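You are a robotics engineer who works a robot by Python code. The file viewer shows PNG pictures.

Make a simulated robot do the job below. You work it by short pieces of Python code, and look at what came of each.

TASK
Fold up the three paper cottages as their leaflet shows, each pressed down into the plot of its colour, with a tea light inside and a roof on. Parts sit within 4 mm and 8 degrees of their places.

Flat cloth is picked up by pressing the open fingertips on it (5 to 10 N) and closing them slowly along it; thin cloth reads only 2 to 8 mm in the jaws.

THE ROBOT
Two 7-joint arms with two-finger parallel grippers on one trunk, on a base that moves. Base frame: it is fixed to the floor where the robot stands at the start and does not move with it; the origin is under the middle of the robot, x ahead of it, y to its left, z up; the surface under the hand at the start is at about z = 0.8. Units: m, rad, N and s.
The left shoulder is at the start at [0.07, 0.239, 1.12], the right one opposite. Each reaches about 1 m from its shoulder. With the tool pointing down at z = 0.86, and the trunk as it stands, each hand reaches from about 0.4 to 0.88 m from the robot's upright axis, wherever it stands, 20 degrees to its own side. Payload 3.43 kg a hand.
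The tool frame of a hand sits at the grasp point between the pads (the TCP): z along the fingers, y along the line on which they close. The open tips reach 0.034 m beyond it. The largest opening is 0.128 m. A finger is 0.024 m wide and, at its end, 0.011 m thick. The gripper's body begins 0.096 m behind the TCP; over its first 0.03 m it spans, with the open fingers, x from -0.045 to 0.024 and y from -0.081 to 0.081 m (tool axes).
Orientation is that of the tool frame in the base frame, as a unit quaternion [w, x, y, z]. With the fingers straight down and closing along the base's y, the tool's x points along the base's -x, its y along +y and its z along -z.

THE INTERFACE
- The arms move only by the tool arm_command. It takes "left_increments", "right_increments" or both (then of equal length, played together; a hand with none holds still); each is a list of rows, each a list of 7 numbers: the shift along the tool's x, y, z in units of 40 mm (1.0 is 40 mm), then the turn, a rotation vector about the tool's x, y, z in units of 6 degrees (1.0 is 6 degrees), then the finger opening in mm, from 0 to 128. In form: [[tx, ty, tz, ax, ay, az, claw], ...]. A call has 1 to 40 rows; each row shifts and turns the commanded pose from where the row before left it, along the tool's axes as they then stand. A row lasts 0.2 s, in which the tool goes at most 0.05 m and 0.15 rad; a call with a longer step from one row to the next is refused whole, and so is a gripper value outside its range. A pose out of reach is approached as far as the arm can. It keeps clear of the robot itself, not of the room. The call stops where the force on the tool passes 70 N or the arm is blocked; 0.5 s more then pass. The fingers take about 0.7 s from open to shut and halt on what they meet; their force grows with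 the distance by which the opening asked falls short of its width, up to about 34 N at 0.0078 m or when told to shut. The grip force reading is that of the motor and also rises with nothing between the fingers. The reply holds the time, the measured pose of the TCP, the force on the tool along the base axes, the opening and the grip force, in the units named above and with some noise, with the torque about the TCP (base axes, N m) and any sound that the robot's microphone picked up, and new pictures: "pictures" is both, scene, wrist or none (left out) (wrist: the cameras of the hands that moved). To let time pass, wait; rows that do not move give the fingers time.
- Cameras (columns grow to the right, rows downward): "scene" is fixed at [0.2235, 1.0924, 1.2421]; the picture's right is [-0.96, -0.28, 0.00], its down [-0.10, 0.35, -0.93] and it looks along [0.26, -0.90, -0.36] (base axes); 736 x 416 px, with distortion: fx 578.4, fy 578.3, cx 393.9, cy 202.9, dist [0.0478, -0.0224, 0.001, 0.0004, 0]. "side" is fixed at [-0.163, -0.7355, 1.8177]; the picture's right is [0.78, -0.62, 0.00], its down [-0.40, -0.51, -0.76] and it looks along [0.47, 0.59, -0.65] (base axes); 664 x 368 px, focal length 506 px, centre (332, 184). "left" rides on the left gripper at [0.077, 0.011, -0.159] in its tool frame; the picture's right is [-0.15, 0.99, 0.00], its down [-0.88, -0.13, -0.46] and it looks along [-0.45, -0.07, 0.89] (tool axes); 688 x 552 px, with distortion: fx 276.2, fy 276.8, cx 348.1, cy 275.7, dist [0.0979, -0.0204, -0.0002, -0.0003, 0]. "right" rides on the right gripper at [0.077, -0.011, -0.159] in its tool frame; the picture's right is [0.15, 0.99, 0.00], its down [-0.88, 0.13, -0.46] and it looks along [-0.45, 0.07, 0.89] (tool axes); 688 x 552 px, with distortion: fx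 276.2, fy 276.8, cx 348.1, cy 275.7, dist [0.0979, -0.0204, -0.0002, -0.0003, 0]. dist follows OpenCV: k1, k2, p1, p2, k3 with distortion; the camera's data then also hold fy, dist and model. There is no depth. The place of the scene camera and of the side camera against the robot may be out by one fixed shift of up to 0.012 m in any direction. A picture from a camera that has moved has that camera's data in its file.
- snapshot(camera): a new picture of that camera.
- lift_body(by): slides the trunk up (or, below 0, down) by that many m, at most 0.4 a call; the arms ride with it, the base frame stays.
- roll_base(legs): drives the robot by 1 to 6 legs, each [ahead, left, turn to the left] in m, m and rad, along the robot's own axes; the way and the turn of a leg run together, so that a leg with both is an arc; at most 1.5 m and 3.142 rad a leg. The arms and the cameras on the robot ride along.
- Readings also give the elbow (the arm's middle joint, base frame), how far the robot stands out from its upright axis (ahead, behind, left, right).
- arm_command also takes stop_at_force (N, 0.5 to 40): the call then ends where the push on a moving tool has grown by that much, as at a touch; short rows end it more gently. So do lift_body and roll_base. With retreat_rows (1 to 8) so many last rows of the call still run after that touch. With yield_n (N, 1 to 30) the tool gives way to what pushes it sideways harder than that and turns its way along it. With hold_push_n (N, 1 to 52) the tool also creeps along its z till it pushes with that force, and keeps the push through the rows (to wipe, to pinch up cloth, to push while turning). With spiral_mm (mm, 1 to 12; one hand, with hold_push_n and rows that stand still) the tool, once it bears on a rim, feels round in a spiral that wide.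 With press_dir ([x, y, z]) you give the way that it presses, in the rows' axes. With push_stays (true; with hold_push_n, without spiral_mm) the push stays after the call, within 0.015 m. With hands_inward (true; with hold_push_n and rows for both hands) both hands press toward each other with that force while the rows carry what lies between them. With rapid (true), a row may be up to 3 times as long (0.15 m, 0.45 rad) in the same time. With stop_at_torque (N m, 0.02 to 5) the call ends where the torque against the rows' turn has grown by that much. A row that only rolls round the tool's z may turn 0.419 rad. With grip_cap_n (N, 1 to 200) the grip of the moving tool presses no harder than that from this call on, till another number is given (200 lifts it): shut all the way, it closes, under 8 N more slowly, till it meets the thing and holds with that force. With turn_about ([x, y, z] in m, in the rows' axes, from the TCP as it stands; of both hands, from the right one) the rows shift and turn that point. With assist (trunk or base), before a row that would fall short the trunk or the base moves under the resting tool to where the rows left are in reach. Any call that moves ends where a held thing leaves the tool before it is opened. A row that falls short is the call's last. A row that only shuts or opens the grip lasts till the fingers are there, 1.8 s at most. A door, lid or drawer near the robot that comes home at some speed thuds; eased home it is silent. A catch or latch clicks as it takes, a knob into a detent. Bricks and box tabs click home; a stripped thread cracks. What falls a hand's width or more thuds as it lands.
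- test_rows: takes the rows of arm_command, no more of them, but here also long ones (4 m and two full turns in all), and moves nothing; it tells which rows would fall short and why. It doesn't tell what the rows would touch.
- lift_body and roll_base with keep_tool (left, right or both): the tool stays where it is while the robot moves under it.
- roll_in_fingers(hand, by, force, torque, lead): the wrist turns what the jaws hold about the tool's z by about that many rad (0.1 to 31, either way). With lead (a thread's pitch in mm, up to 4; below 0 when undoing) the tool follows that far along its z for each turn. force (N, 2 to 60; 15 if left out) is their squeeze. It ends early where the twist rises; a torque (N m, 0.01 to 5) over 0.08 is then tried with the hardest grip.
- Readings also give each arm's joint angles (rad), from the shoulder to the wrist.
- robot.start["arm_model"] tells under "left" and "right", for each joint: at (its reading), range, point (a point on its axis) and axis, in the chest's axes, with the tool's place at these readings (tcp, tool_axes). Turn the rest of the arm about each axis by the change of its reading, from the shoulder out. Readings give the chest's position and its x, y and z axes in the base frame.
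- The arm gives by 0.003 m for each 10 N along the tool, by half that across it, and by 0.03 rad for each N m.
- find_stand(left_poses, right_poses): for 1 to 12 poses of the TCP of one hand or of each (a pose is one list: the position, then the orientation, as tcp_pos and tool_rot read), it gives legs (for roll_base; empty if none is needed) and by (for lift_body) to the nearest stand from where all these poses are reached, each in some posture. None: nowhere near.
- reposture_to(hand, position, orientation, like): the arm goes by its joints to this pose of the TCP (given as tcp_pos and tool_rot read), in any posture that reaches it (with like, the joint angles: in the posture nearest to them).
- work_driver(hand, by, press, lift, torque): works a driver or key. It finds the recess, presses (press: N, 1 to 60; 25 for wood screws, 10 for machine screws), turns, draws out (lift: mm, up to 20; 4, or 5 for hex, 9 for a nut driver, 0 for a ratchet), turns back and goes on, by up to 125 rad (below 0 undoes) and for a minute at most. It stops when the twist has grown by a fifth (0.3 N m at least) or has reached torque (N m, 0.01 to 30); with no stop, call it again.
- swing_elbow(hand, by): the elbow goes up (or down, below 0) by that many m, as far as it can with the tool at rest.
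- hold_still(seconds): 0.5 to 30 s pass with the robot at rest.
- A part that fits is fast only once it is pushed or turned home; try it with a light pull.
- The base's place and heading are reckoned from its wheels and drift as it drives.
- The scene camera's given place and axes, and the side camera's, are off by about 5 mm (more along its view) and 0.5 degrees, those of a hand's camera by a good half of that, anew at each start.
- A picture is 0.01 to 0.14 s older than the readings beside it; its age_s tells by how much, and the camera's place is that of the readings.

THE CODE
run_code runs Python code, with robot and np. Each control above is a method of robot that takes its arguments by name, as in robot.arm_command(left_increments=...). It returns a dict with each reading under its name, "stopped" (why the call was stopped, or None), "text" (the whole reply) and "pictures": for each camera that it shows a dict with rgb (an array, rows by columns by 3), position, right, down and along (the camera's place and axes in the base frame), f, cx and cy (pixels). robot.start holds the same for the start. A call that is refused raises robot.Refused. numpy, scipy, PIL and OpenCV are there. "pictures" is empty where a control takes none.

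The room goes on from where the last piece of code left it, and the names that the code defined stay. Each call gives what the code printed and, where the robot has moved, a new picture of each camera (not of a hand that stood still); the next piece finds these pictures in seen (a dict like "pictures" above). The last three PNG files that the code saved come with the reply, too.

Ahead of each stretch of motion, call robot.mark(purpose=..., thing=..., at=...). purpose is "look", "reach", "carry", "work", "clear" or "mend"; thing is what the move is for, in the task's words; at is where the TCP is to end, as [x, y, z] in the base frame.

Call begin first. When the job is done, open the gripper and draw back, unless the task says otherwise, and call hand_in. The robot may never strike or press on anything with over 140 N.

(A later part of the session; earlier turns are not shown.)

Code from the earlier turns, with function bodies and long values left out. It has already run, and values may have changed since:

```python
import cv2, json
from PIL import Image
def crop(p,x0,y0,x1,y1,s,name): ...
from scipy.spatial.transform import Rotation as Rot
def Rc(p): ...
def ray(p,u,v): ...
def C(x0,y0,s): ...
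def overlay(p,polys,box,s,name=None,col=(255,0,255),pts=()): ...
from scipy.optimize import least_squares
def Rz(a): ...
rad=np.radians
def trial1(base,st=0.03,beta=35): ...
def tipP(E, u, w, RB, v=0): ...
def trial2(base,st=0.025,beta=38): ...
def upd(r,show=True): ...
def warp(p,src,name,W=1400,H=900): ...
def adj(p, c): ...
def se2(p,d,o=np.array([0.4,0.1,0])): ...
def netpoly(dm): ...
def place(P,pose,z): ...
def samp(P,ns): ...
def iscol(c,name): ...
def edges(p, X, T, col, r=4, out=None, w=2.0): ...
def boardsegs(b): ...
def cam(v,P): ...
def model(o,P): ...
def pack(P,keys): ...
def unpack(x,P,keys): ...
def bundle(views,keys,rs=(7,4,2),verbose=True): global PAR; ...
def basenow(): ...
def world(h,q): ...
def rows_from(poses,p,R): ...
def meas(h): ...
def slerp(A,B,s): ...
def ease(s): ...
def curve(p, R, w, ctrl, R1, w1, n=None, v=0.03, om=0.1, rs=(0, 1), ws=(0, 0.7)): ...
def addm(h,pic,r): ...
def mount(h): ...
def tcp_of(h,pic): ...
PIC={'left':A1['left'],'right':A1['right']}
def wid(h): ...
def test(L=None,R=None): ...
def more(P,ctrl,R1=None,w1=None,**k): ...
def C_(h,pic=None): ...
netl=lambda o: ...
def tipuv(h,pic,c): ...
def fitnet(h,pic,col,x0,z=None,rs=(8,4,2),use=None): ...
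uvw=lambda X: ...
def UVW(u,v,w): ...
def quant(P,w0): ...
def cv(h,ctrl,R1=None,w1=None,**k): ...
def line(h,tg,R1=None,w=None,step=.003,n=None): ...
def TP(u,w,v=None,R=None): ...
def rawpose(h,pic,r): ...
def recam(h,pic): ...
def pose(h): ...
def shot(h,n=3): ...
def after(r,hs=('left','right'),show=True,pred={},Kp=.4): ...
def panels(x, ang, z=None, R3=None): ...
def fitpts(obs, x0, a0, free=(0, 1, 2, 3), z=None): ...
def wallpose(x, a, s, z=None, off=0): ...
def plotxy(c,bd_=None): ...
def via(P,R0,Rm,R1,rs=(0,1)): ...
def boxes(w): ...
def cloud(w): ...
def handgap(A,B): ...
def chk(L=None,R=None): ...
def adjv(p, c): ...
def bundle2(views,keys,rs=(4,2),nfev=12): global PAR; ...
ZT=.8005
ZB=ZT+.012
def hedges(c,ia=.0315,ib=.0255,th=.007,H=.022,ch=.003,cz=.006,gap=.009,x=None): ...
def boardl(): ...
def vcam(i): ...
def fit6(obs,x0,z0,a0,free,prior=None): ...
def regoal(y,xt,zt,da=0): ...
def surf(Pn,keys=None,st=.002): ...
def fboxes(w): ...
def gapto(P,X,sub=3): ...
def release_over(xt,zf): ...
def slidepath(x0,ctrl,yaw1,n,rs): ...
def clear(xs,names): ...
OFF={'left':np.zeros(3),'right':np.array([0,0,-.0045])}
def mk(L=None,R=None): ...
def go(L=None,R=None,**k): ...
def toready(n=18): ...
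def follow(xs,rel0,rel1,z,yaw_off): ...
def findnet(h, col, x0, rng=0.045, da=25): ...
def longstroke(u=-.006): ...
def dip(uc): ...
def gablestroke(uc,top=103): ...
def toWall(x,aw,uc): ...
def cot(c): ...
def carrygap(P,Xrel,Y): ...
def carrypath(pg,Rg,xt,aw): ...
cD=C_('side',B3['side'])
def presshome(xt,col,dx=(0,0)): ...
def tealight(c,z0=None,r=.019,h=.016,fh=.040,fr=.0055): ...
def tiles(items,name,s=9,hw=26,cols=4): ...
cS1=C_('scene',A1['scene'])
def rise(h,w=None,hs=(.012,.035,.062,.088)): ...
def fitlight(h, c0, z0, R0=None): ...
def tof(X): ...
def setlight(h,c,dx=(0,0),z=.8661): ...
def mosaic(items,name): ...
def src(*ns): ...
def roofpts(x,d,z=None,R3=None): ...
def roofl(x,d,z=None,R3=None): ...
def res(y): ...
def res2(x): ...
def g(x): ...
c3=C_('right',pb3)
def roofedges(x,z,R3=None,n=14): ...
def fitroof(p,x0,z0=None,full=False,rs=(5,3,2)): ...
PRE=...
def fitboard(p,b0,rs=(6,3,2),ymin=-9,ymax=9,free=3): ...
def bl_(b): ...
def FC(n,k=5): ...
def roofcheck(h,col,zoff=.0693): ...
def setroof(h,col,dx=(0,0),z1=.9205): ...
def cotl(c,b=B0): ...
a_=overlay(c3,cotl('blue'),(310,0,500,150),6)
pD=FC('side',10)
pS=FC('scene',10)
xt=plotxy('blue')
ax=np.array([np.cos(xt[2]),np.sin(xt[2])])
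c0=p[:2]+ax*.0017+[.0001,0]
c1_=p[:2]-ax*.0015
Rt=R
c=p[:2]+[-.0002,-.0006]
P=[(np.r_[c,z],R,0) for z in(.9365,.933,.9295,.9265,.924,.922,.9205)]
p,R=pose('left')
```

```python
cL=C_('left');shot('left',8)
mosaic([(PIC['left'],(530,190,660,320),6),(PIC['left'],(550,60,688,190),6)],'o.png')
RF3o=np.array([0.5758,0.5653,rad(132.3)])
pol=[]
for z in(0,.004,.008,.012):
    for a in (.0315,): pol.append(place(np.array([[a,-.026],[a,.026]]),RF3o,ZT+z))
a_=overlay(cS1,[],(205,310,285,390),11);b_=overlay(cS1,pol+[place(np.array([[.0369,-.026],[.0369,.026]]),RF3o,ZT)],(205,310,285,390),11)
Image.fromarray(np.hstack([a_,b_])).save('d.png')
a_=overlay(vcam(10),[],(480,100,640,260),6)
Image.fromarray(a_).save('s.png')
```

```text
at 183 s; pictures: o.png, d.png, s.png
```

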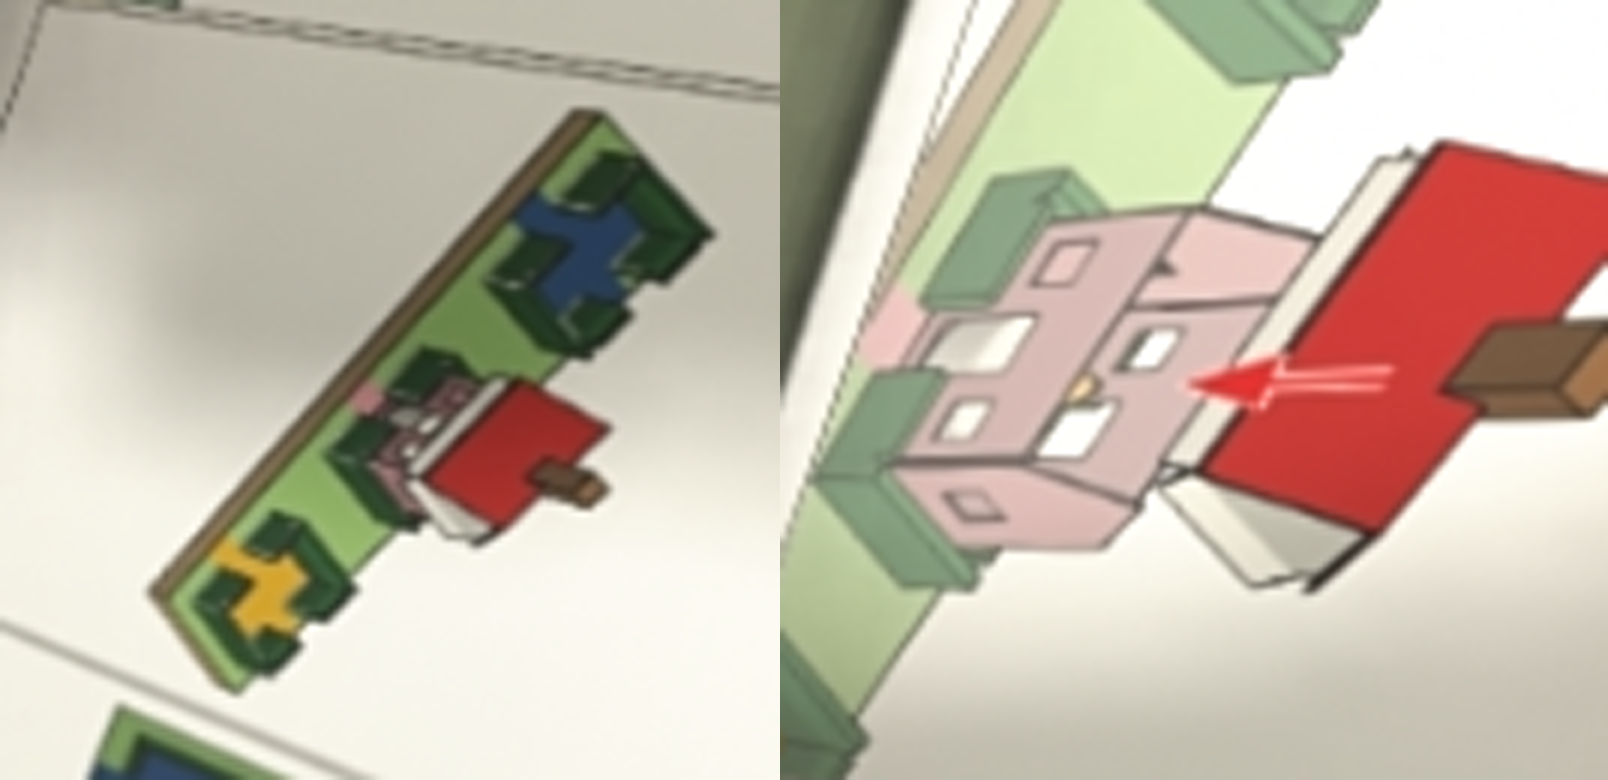

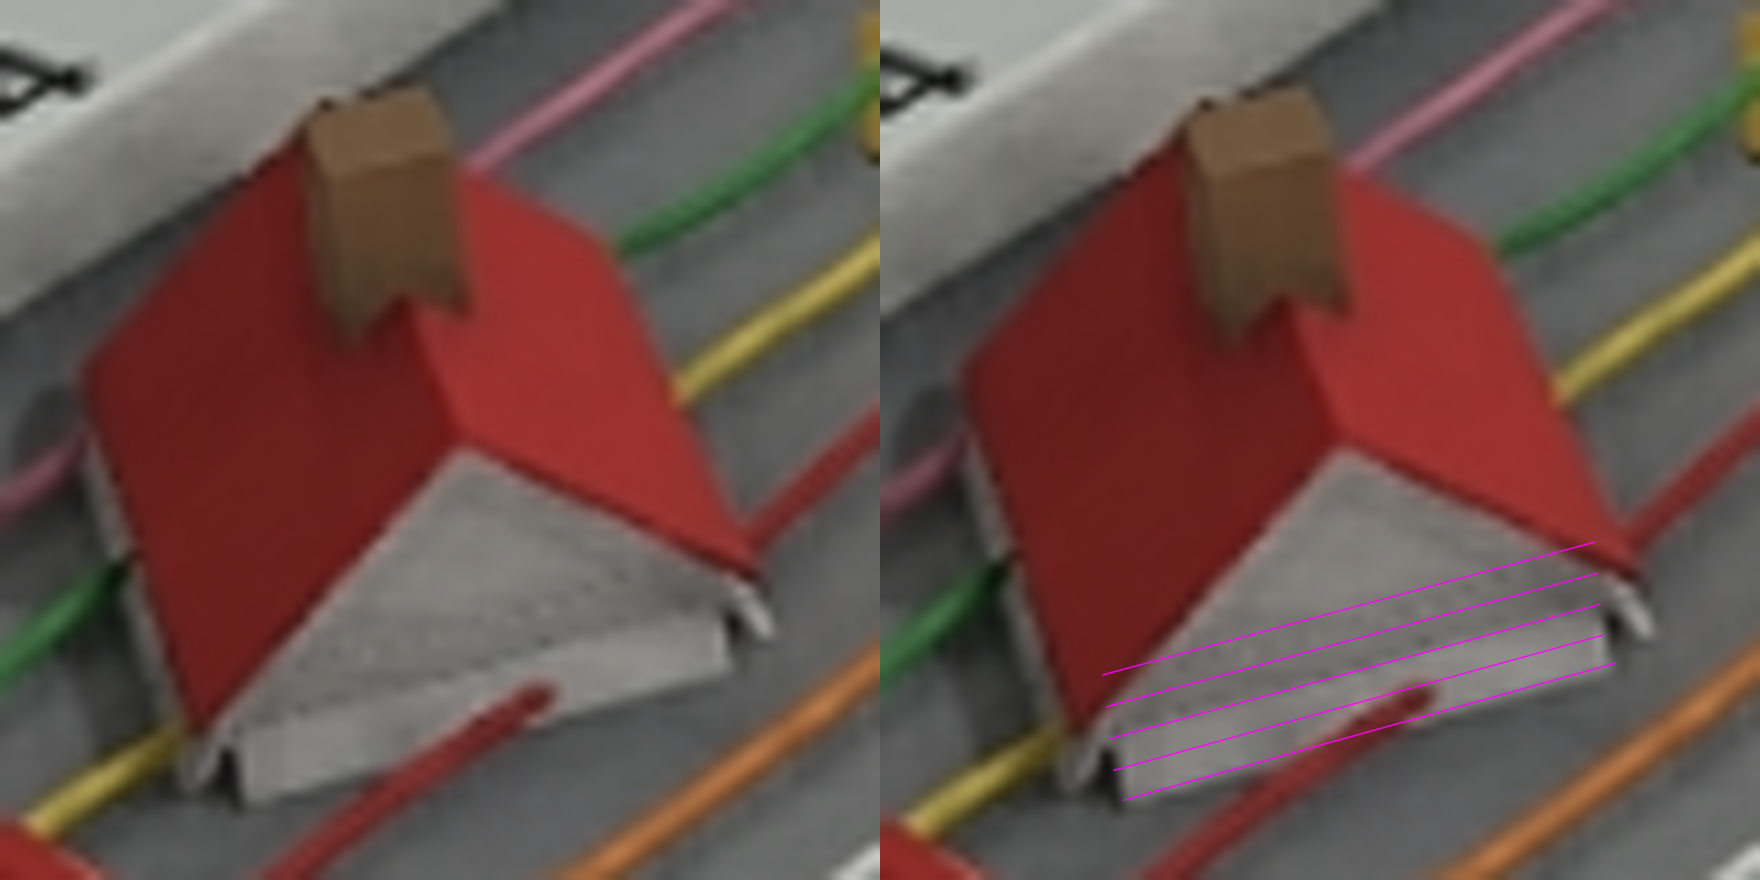

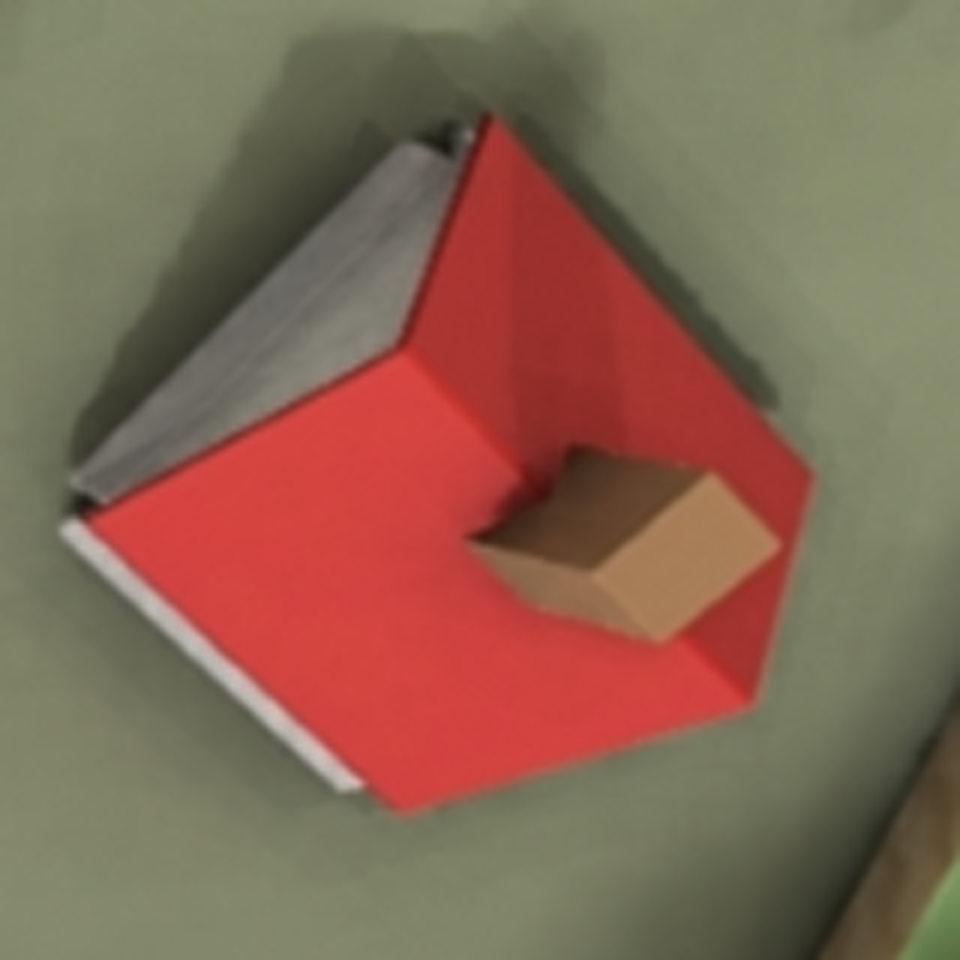

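```python
shot('left',16);cL=C_('left')
crop(cL,548,200,658,312,12,'o.png')
mosaic([(PRE['R'],(560,0,688,110),6),(c3,(470,120,688,300),4)],'d.png')
```

```text
at 183 s; pictures: o.png, d.png
```

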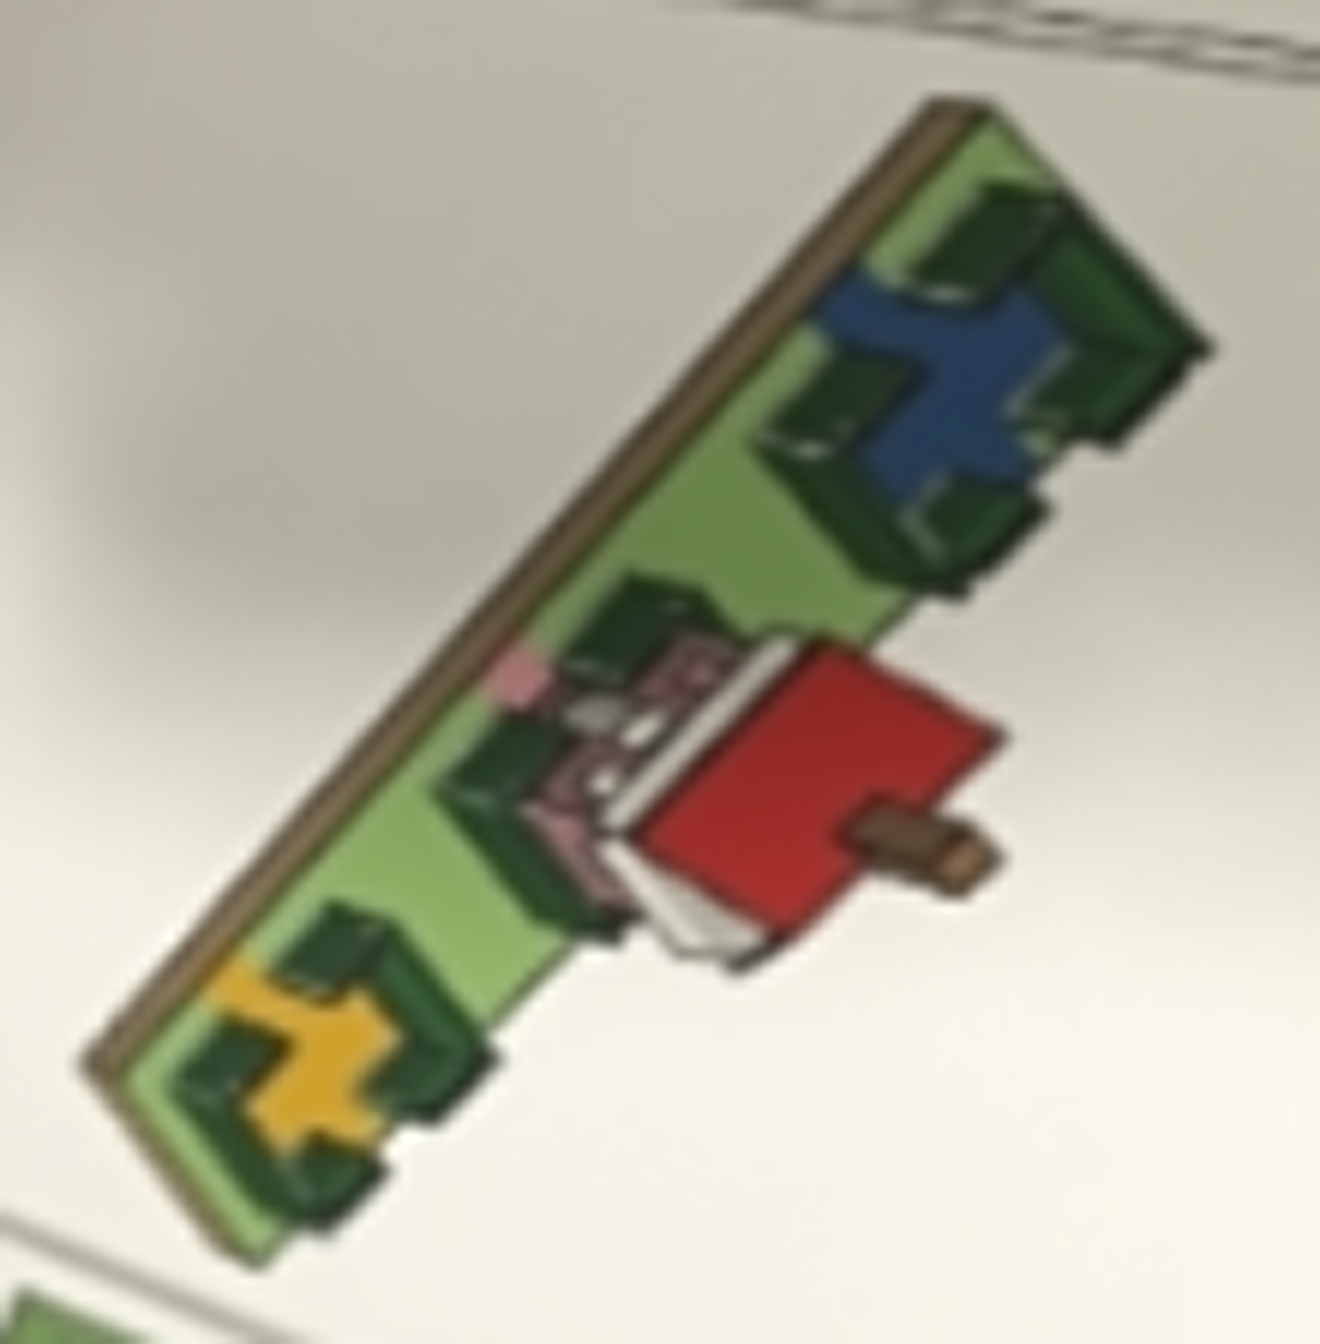

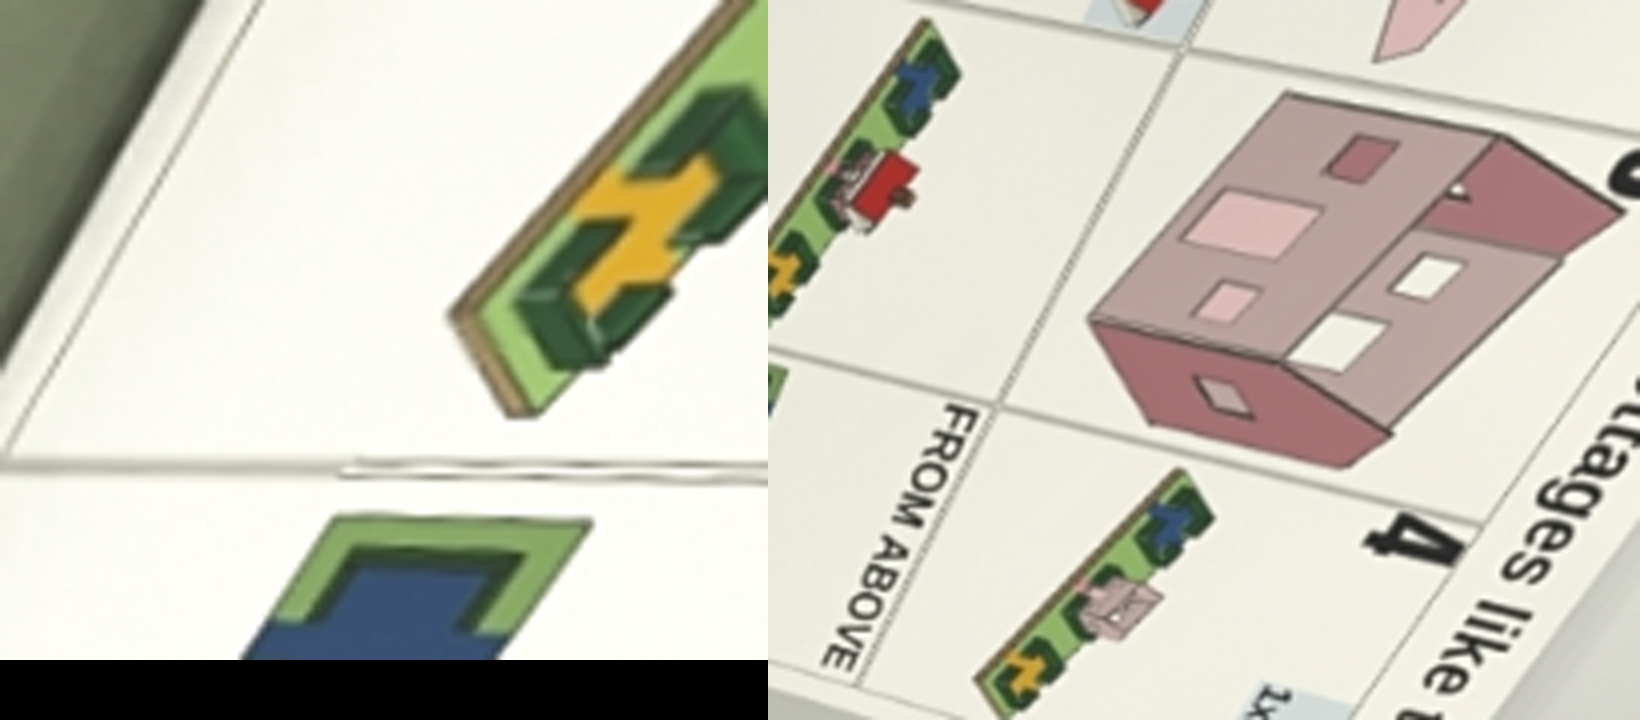

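```python
f=C(548,200,12)
FX=[((.17,-.0474,0),(990,107)),((.17,-.0474,-.012),(935,100)),((-.17,-.0474,0),(120,1085)),((-.17,-.0474,-.012),(85,1065)),((-.17,.0474,0),(262,1268)),((-.17,.0474,-.012),(230,1248)),
((.157,.032,.02),(1212,348)),((.083,.032,.02),(962,596)),((.083,-.032,0),(752,440)),((.157,-.032,0),(992,185)),((-.037,-.032,0),(437,790)),((.037,-.032,0),(633,575)),((-.037,.032,.02),(615,942)),((-.157,-.032,0),(172,1082)),((-.083,-.032,0),(335,903)),((-.083,.032,.02),(498,1058)),((-.157,.032,.02),(322,1232))]
RX=[((.0358,-.0297,.0086),(822,637)),((-.0358,-.0297,.0086),(627,836)),((.0358,0,.0362),(1003,737)),((-.0358,0,.0362),(785,940)),((-.0358,.0297,.0086),(735,968)),((0,0,.0518),(966,860)),((-.0369,.026,0),(683,952)),((-.0369,-.026,0),(600,843))]
def nrm(u):
    d=Rc(cL)@ray(cL,*f(*u));return d[:2]/d[2]*276
UV=np.array([nrm(u) for _,u in FX+RX]);UV-=UV.mean(0)
XF=np.array([x for x,_ in FX])*10;XR=np.array([x for x,_ in RX])*10
def rs(v,UV=UV):
    X=np.r_[XF,XR+[0,0,v[11]*10]];M=np.r_[v[:11],1].reshape(3,4);h=np.c_[X,np.ones(len(X))]@M.T
    return (h[:,:2]/h[:,2:]-UV).ravel()
A=np.linalg.lstsq(np.c_[np.r_[XF,XR+[0,0,.43]],np.ones(len(UV))],UV,rcond=None)[0].T
s=least_squares(rs,np.r_[A.ravel(),0,0,0,.043]);cov=np.linalg.inv(s.jac.T@s.jac)*np.sum(s.fun**2)/(len(s.fun)-12)
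print('roof base over board top %.4f +- %.4f'%(s.x[11],cov[11,11]**.5),'rms',np.sqrt(np.mean(s.fun**2)));print(np.round(s.fun.reshape(-1,2),1).T)
print('now',pose('left')[0][2]-.0693-ZB)
for nm,c in(('side',FC('side',10)),('scene',FC('scene',10))):
    print(nm);fitroof(c,np.r_[xt[:2],xt[2]],.8593,full='z',rs=(2,1.5))
```

```text
roof base over board top 0.0408 +- 0.0010 rms 0.2599238385764572
[[ 0.4  0.4  0.1  0.1 -0.  -0.4 -0.2  0.   0.2 -0.6  0.  -0.5  0.2 -0.1 -0.4  0.3  0.6  0.3 -0.2  0.1  0.2 -0.3 -0.3  0.3 -0.3]
 [ 0.   0.  -0.3  0.1 -0.2  0.1 -0.1 -0.1 -0.2  0.2 -0.3  0.2 -0.1 -0.1  0.1  0.1  0.1 -0.1  0.5 -0.4  0.1  0.2 -0.1  0.2  0. ]]
now 0.046800264605514896
side
roof [0.4939 0.0071] yaw -94.3 z 0.8482 roll 0.0 pitch 0.0 n 55 [ 7  8  0 12 14 14] med 0.13
scene
roof [0.4701 0.0624] yaw -95.4 z 0.8816 roll 0.0 pitch 0.0 n 44 [ 7  0  0 14 14  9] med 0.10
at 183 s; pictures: none, as the robot has not moved
```

```python
p,R=pose('left');z0=p[2]
P=[(p-[0,0,d],R,0) for d in(.001,.002,.0025,.0025,.0025,.0025)]
robot.mark(purpose='work',thing='press the roof home',at=(p-[0,0,.006]).tolist())
r=go(L=P);print(r['text'])
F=np.array(r['left_ft_force']);T=np.array(r['left_torque'])
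if F[2]>2: print('contact at',(-T[1]-0.06*F[0])/F[2],(T[0]-0.06*F[1])/F[2])
y,b=roofcheck('left','blue')
```

```text
t 184.6 stopped: None
left [ 0.4845 -0.0032  0.9273] z-axis [ 0.0032  0.     -1.    ] yaw -94.6 w 13.0 gf 19.5 F [-0.9, -0.1, 5.5] T [0.14, 0.04, 0.01] q [1.595, 0.183, -1.464, 1.712, 1.604, -1.677, -0.126]
  (right [ 0.6128 -0.4072  0.9537] F [0.0, -0.7, -0.2] )
t: 184.6
left_tcp_pos: [0.4842, -0.0031, 0.9284]
left_tool_rot: [0.0, 0.735, 0.678, 0.001]
left_ft_force: [-0.9, -0.1, 5.5]
left_mean force: [0.12, 0.05, 4.62]
left_torque: [0.14, 0.04, 0.01]
left_width: 0.013
left_finger_force: 19.5
left_joint angles: [1.595, 0.183, -1.464, 1.712, 1.604, -1.677, -0.126]
left_elbow: [0.4316, 0.3305, 1.1308]
right_tcp_pos: [0.613, -0.408, 0.9535]
right_tool_rot: [0.0, 0.734, 0.679, 0.002]
right_ft_force: [0.0, -0.7, -0.2]
right_mean force: [0.2, 0.08, 0.3]
right_torque: [0.01, 0.01, 0.02]
right_width: 0.0299
right_finger_force: 0.0
right_joint angles: [1.946, 0.892, -2.002, 1.347, -1.314, 1.489, -1.091]
right_elbow: [0.2858, -0.51, 1.2127]
left joints allow a turn about the tool's z of: [2.793, -3.142]
trunk travel left (down, up): [-0.597, 0.343]
robot x, y, heading: [-0.0642, 0.0409, 0.006]
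stands out: [0.741, 0.299, 0.343, 0.636]
chest position: [-0.0592, 0.0403, 1.117]
chest axes: [[1.0, 0.0054, -0.0041], [-0.0054, 1.0, 0.0016], [0.0042, -0.0016, 1.0]]
contact at 0.002545454545454545 0.02654545454545455
roof [ 0.4845 -0.0039] yaw -94.7 z 0.8580 roll 0.0 pitch 0.0 n 57 [ 2 11 14 14 10  6] med 0.24
board [ 0.4752 -0.1232] yaw -94.55 n [24 14  0 29] med 0.20 [-0.06, 1.14, 0.12]
roof - plot (hand camera) [-0.0002 -0.0003 -0.0029] plot by camera - model [0.0004 0.0002 0.0001]
at 185 s; pictures: scene, side, d.png, o.png
```

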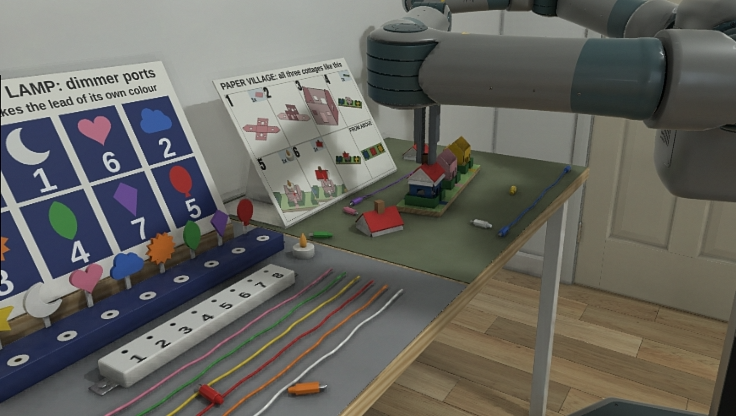

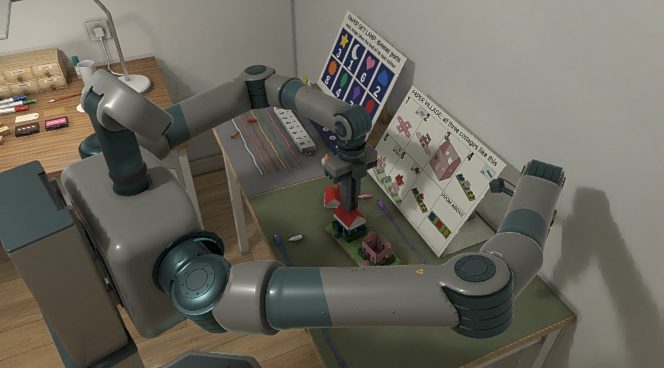

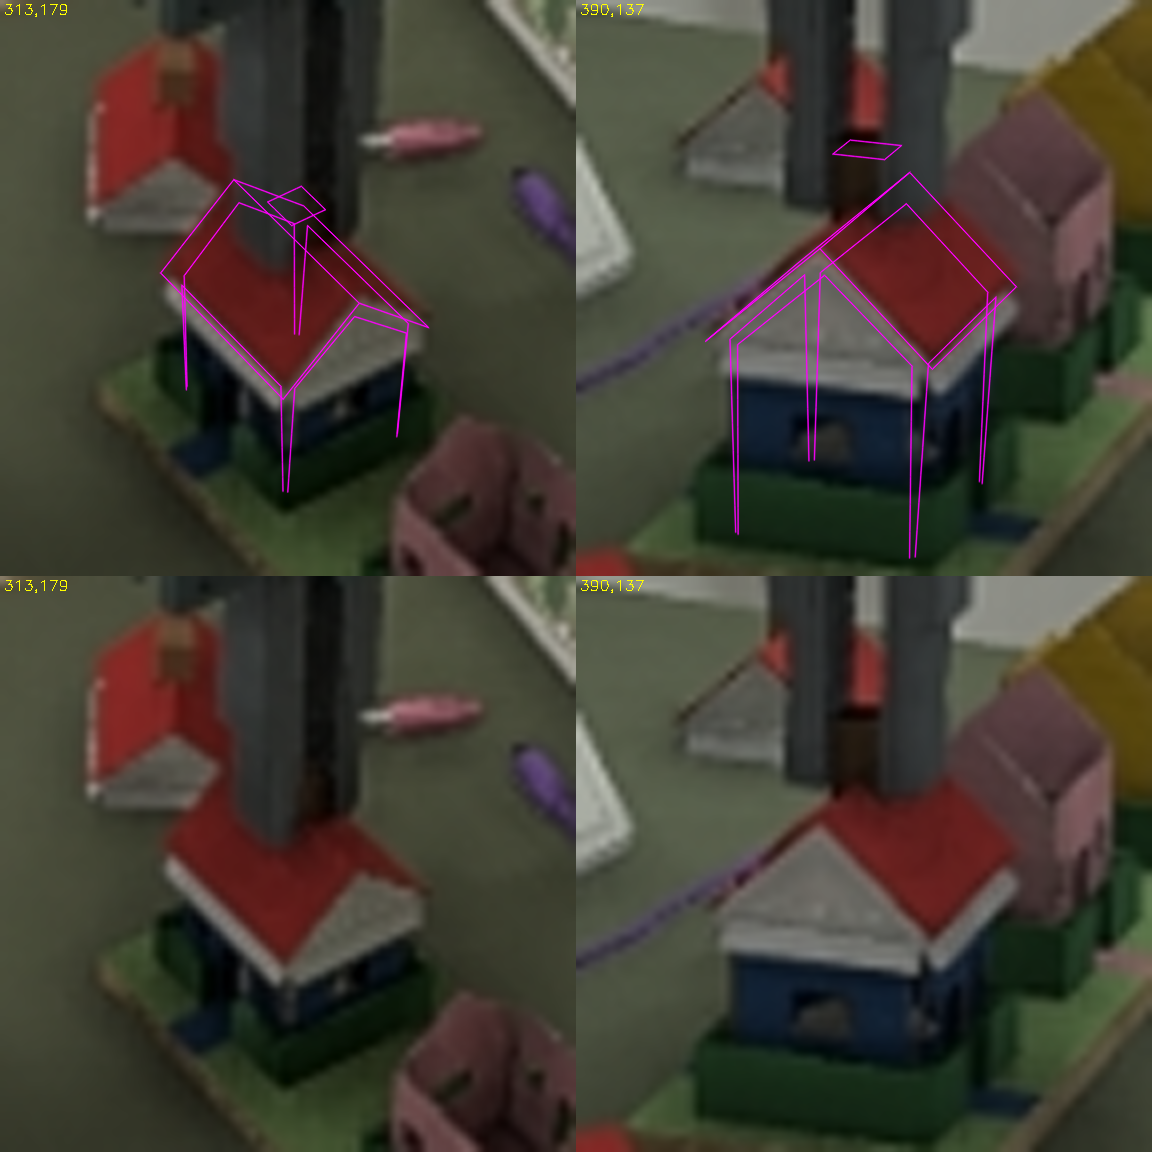

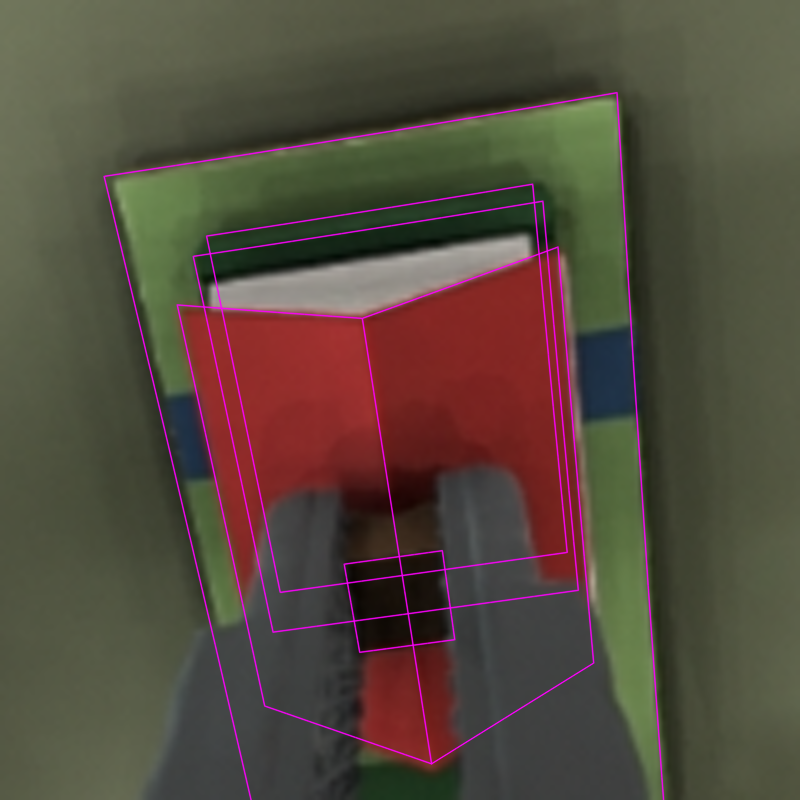

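```python
OFF['left']=np.array([0,0,-.0018])
acc=[]
for i in range(12):
    rr=robot.snapshot(camera='left')
    if i==0: print(rr['text'][:600])
    if 'left_torque' in rr: acc.append(np.r_[rr['t'],rr['left_ft_force'],rr['left_torque'],rr['left_tcp_pos']])
print(np.array(acc));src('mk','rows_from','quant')
```

```text
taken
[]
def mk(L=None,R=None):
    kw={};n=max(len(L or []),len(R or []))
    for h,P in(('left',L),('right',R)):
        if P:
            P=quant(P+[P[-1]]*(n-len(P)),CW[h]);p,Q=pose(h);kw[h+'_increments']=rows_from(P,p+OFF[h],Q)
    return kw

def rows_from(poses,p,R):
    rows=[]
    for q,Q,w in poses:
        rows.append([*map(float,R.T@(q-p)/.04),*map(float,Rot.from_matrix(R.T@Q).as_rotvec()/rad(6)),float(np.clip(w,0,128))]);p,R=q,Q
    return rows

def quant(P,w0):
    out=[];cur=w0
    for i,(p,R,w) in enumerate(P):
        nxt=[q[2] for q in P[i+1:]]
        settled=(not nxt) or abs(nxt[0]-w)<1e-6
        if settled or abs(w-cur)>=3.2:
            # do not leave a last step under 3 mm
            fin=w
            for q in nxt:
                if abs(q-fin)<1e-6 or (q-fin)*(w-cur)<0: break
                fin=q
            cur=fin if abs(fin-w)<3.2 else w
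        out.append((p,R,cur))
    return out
at 185 s; pictures: none, as the robot has not moved
```

```python
acc=[np.r_[r['t'],r['left_ft_force'],r['left_torque'],r['left_tcp_pos']]]
for i in range(3):
    rr=robot.hold_still(seconds=.5);acc.append(np.r_[rr['t'],rr['left_ft_force'],rr['left_torque'],rr['left_tcp_pos']]);print(rr['left_mean force'])
acc=np.array(acc);print(acc,acc.mean(0))
a_=FC('scene',16)['rgb'][160:215,405:450].astype(float);b_=PRE['pS']['rgb'][160:215,405:450].astype(float)
g=lambda im:cv2.resize(np.clip(im*2.2,0,255).astype(np.uint8),None,fx=16,fy=16,interpolation=cv2.INTER_CUBIC)
Image.fromarray(np.hstack([g(b_),g(a_)])).save('d.png')
a_=FC('side',16)['rgb'][200:245,328:372].astype(float);b_=cD['rgb'][200:245,328:372].astype(float)
Image.fromarray(np.hstack([g(b_),g(a_)])).save('o.png')
```

```text
[-0.13, 0.29, 4.55]
[0.19, -0.03, 4.55]
[0.25, 0.12, 4.74]
[[184.6     -0.9     -0.1      5.5      0.14     0.04     0.01     0.4842  -0.0031   0.9284]
 [185.1      0.1      1.2      3.9      0.14     0.08    -0.01     0.4842  -0.0032   0.9284]
 [185.6      0.6     -0.2      4.6      0.13     0.04     0.03     0.4842  -0.0032   0.9284]
 [186.1      0.4      0.5      4.       0.09     0.07    -0.01     0.4842  -0.0032   0.9284]] [185.35     0.05     0.35     4.5      0.125    0.0575   0.005    0.4842  -0.0032   0.9284]
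at 186 s; pictures: scene, side, d.png, o.png
```

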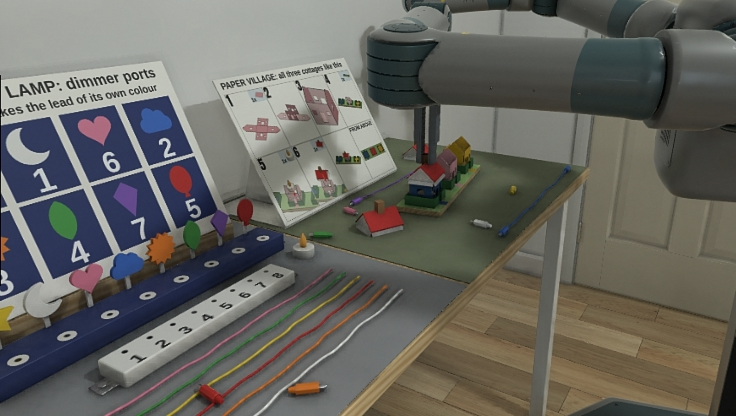

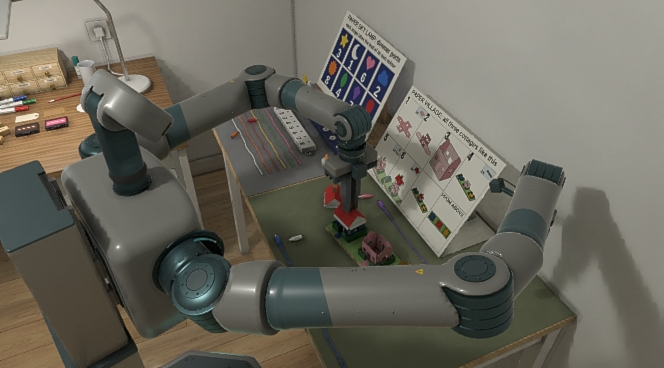

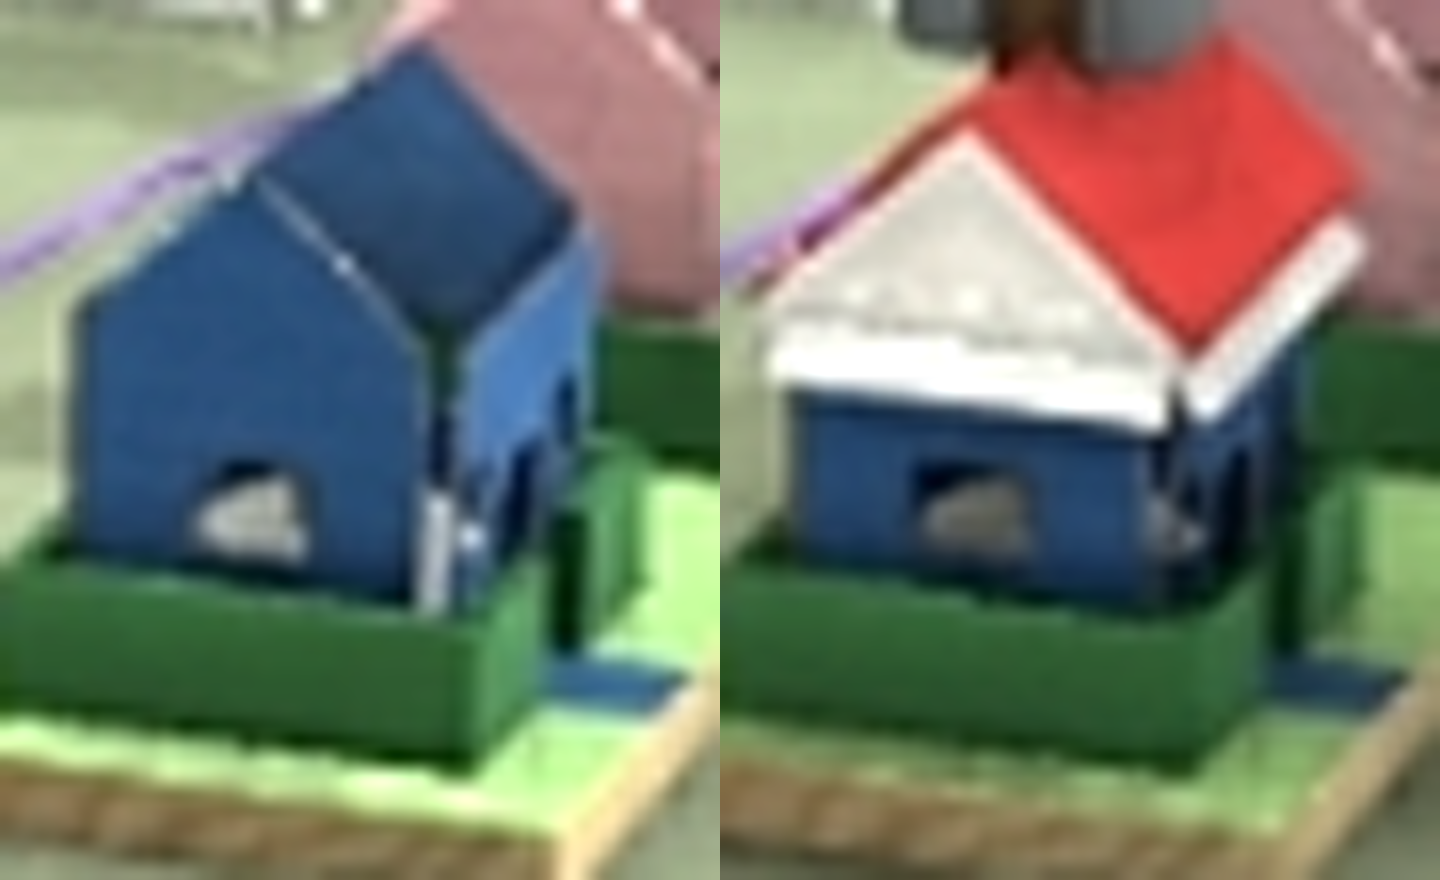

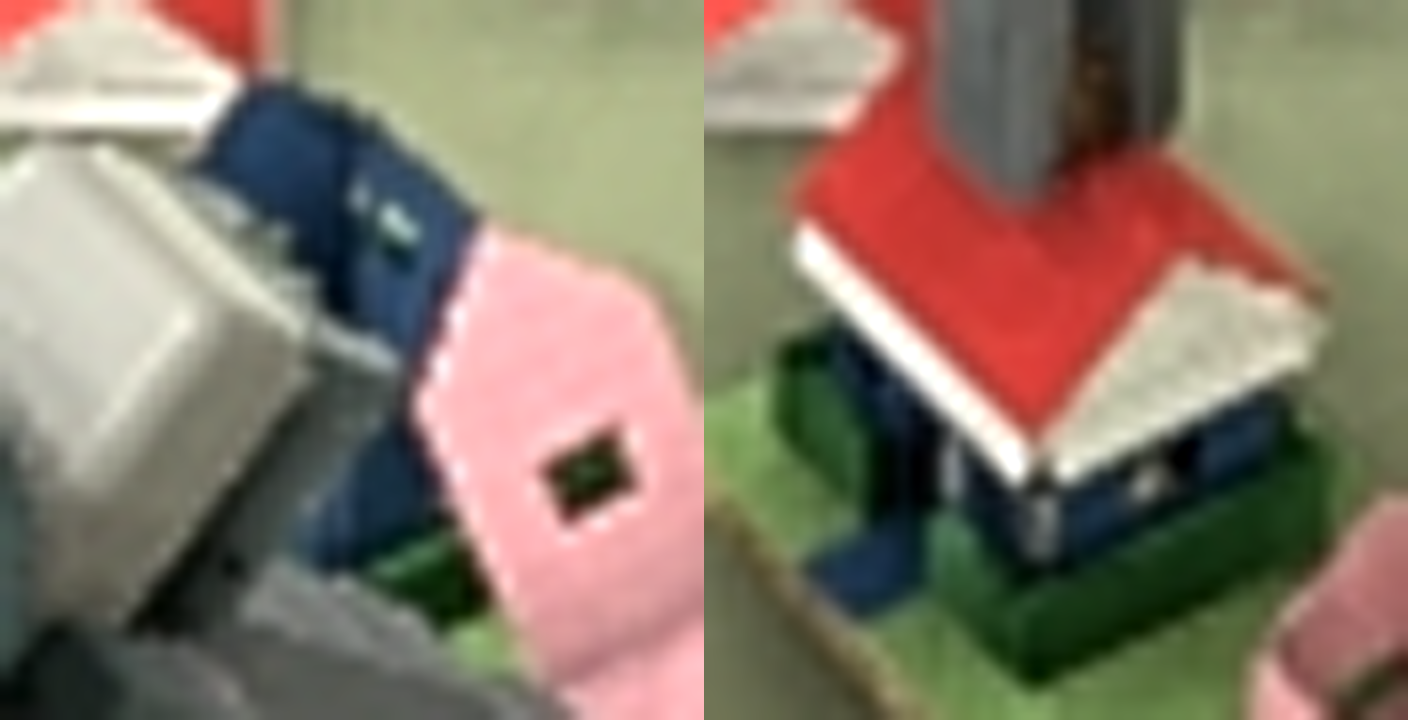

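```python
OFF['left']=np.zeros(3)
def nudge(h,steps,**k):
    # steps: shifts (base axes) and turns (rotation vector, base axes, about a point 0.063 under the TCP) of the commanded pose, summed up
    p,R=pose(h);c=p+R@[0,0,.063];P=[]
    for d,rv in steps:
        Q=Rot.from_rotvec(rv).as_matrix();P.append((c+np.array(d)+Q@(p-c),Q@R,0))
    kw={h+'_increments':rows_from(P,p,R)};r=robot.arm_command(**kw,**k);r=after(r,(h,));print('mean',r.get(h+'_mean force'));return r
ac=np.array([-np.sin(xt[2]),np.cos(xt[2]),0]);AX=np.r_[ax,0];print(ac,AX)
robot.mark(purpose='work',thing='press the roof home',at=[float(xt[0]),float(xt[1]),.9225])
r=nudge('left',[(-ac*.0008,[0,0,0]),(-ac*.0016,[0,0,0]),(-ac*.0016,[0,0,0]),(-ac*.0016,[0,0,0])])
y,b=roofcheck('left','blue')
```

```text
[ 0.9968 -0.0794  0.    ] [-0.0794 -0.9968  0.    ]
t 187.0 stopped: None
left [ 0.4827 -0.0022  0.9282] z-axis [ 0.0083 -0.0018 -1.    ] yaw -94.6 w 12.9 gf 19.7 F [0.3, -0.4, 4.3] T [0.06, -0.12, -0.01] q [1.595, 0.187, -1.464, 1.726, 1.599, -1.674, -0.117]
  (right [ 0.6127 -0.4073  0.9537] F [-0.1, -0.1, -0.5] )
mean [0.18, -0.49, 4.2]
roof [ 0.4831 -0.003 ] yaw -94.7 z 0.8589 roll 0.0 pitch 0.0 n 57 [ 2 11 14 14 10  6] med 0.28
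board [ 0.4753 -0.1228] yaw -94.57 n [24 14  0 29] med 0.28 [-0.03, 0.71, 0.16]
roof - plot (hand camera) [-0.0018  0.0002 -0.0029] plot by camera - model [ 0.0006  0.0006 -0.0003]
at 187 s; pictures: scene, side, d.png, o.png
```

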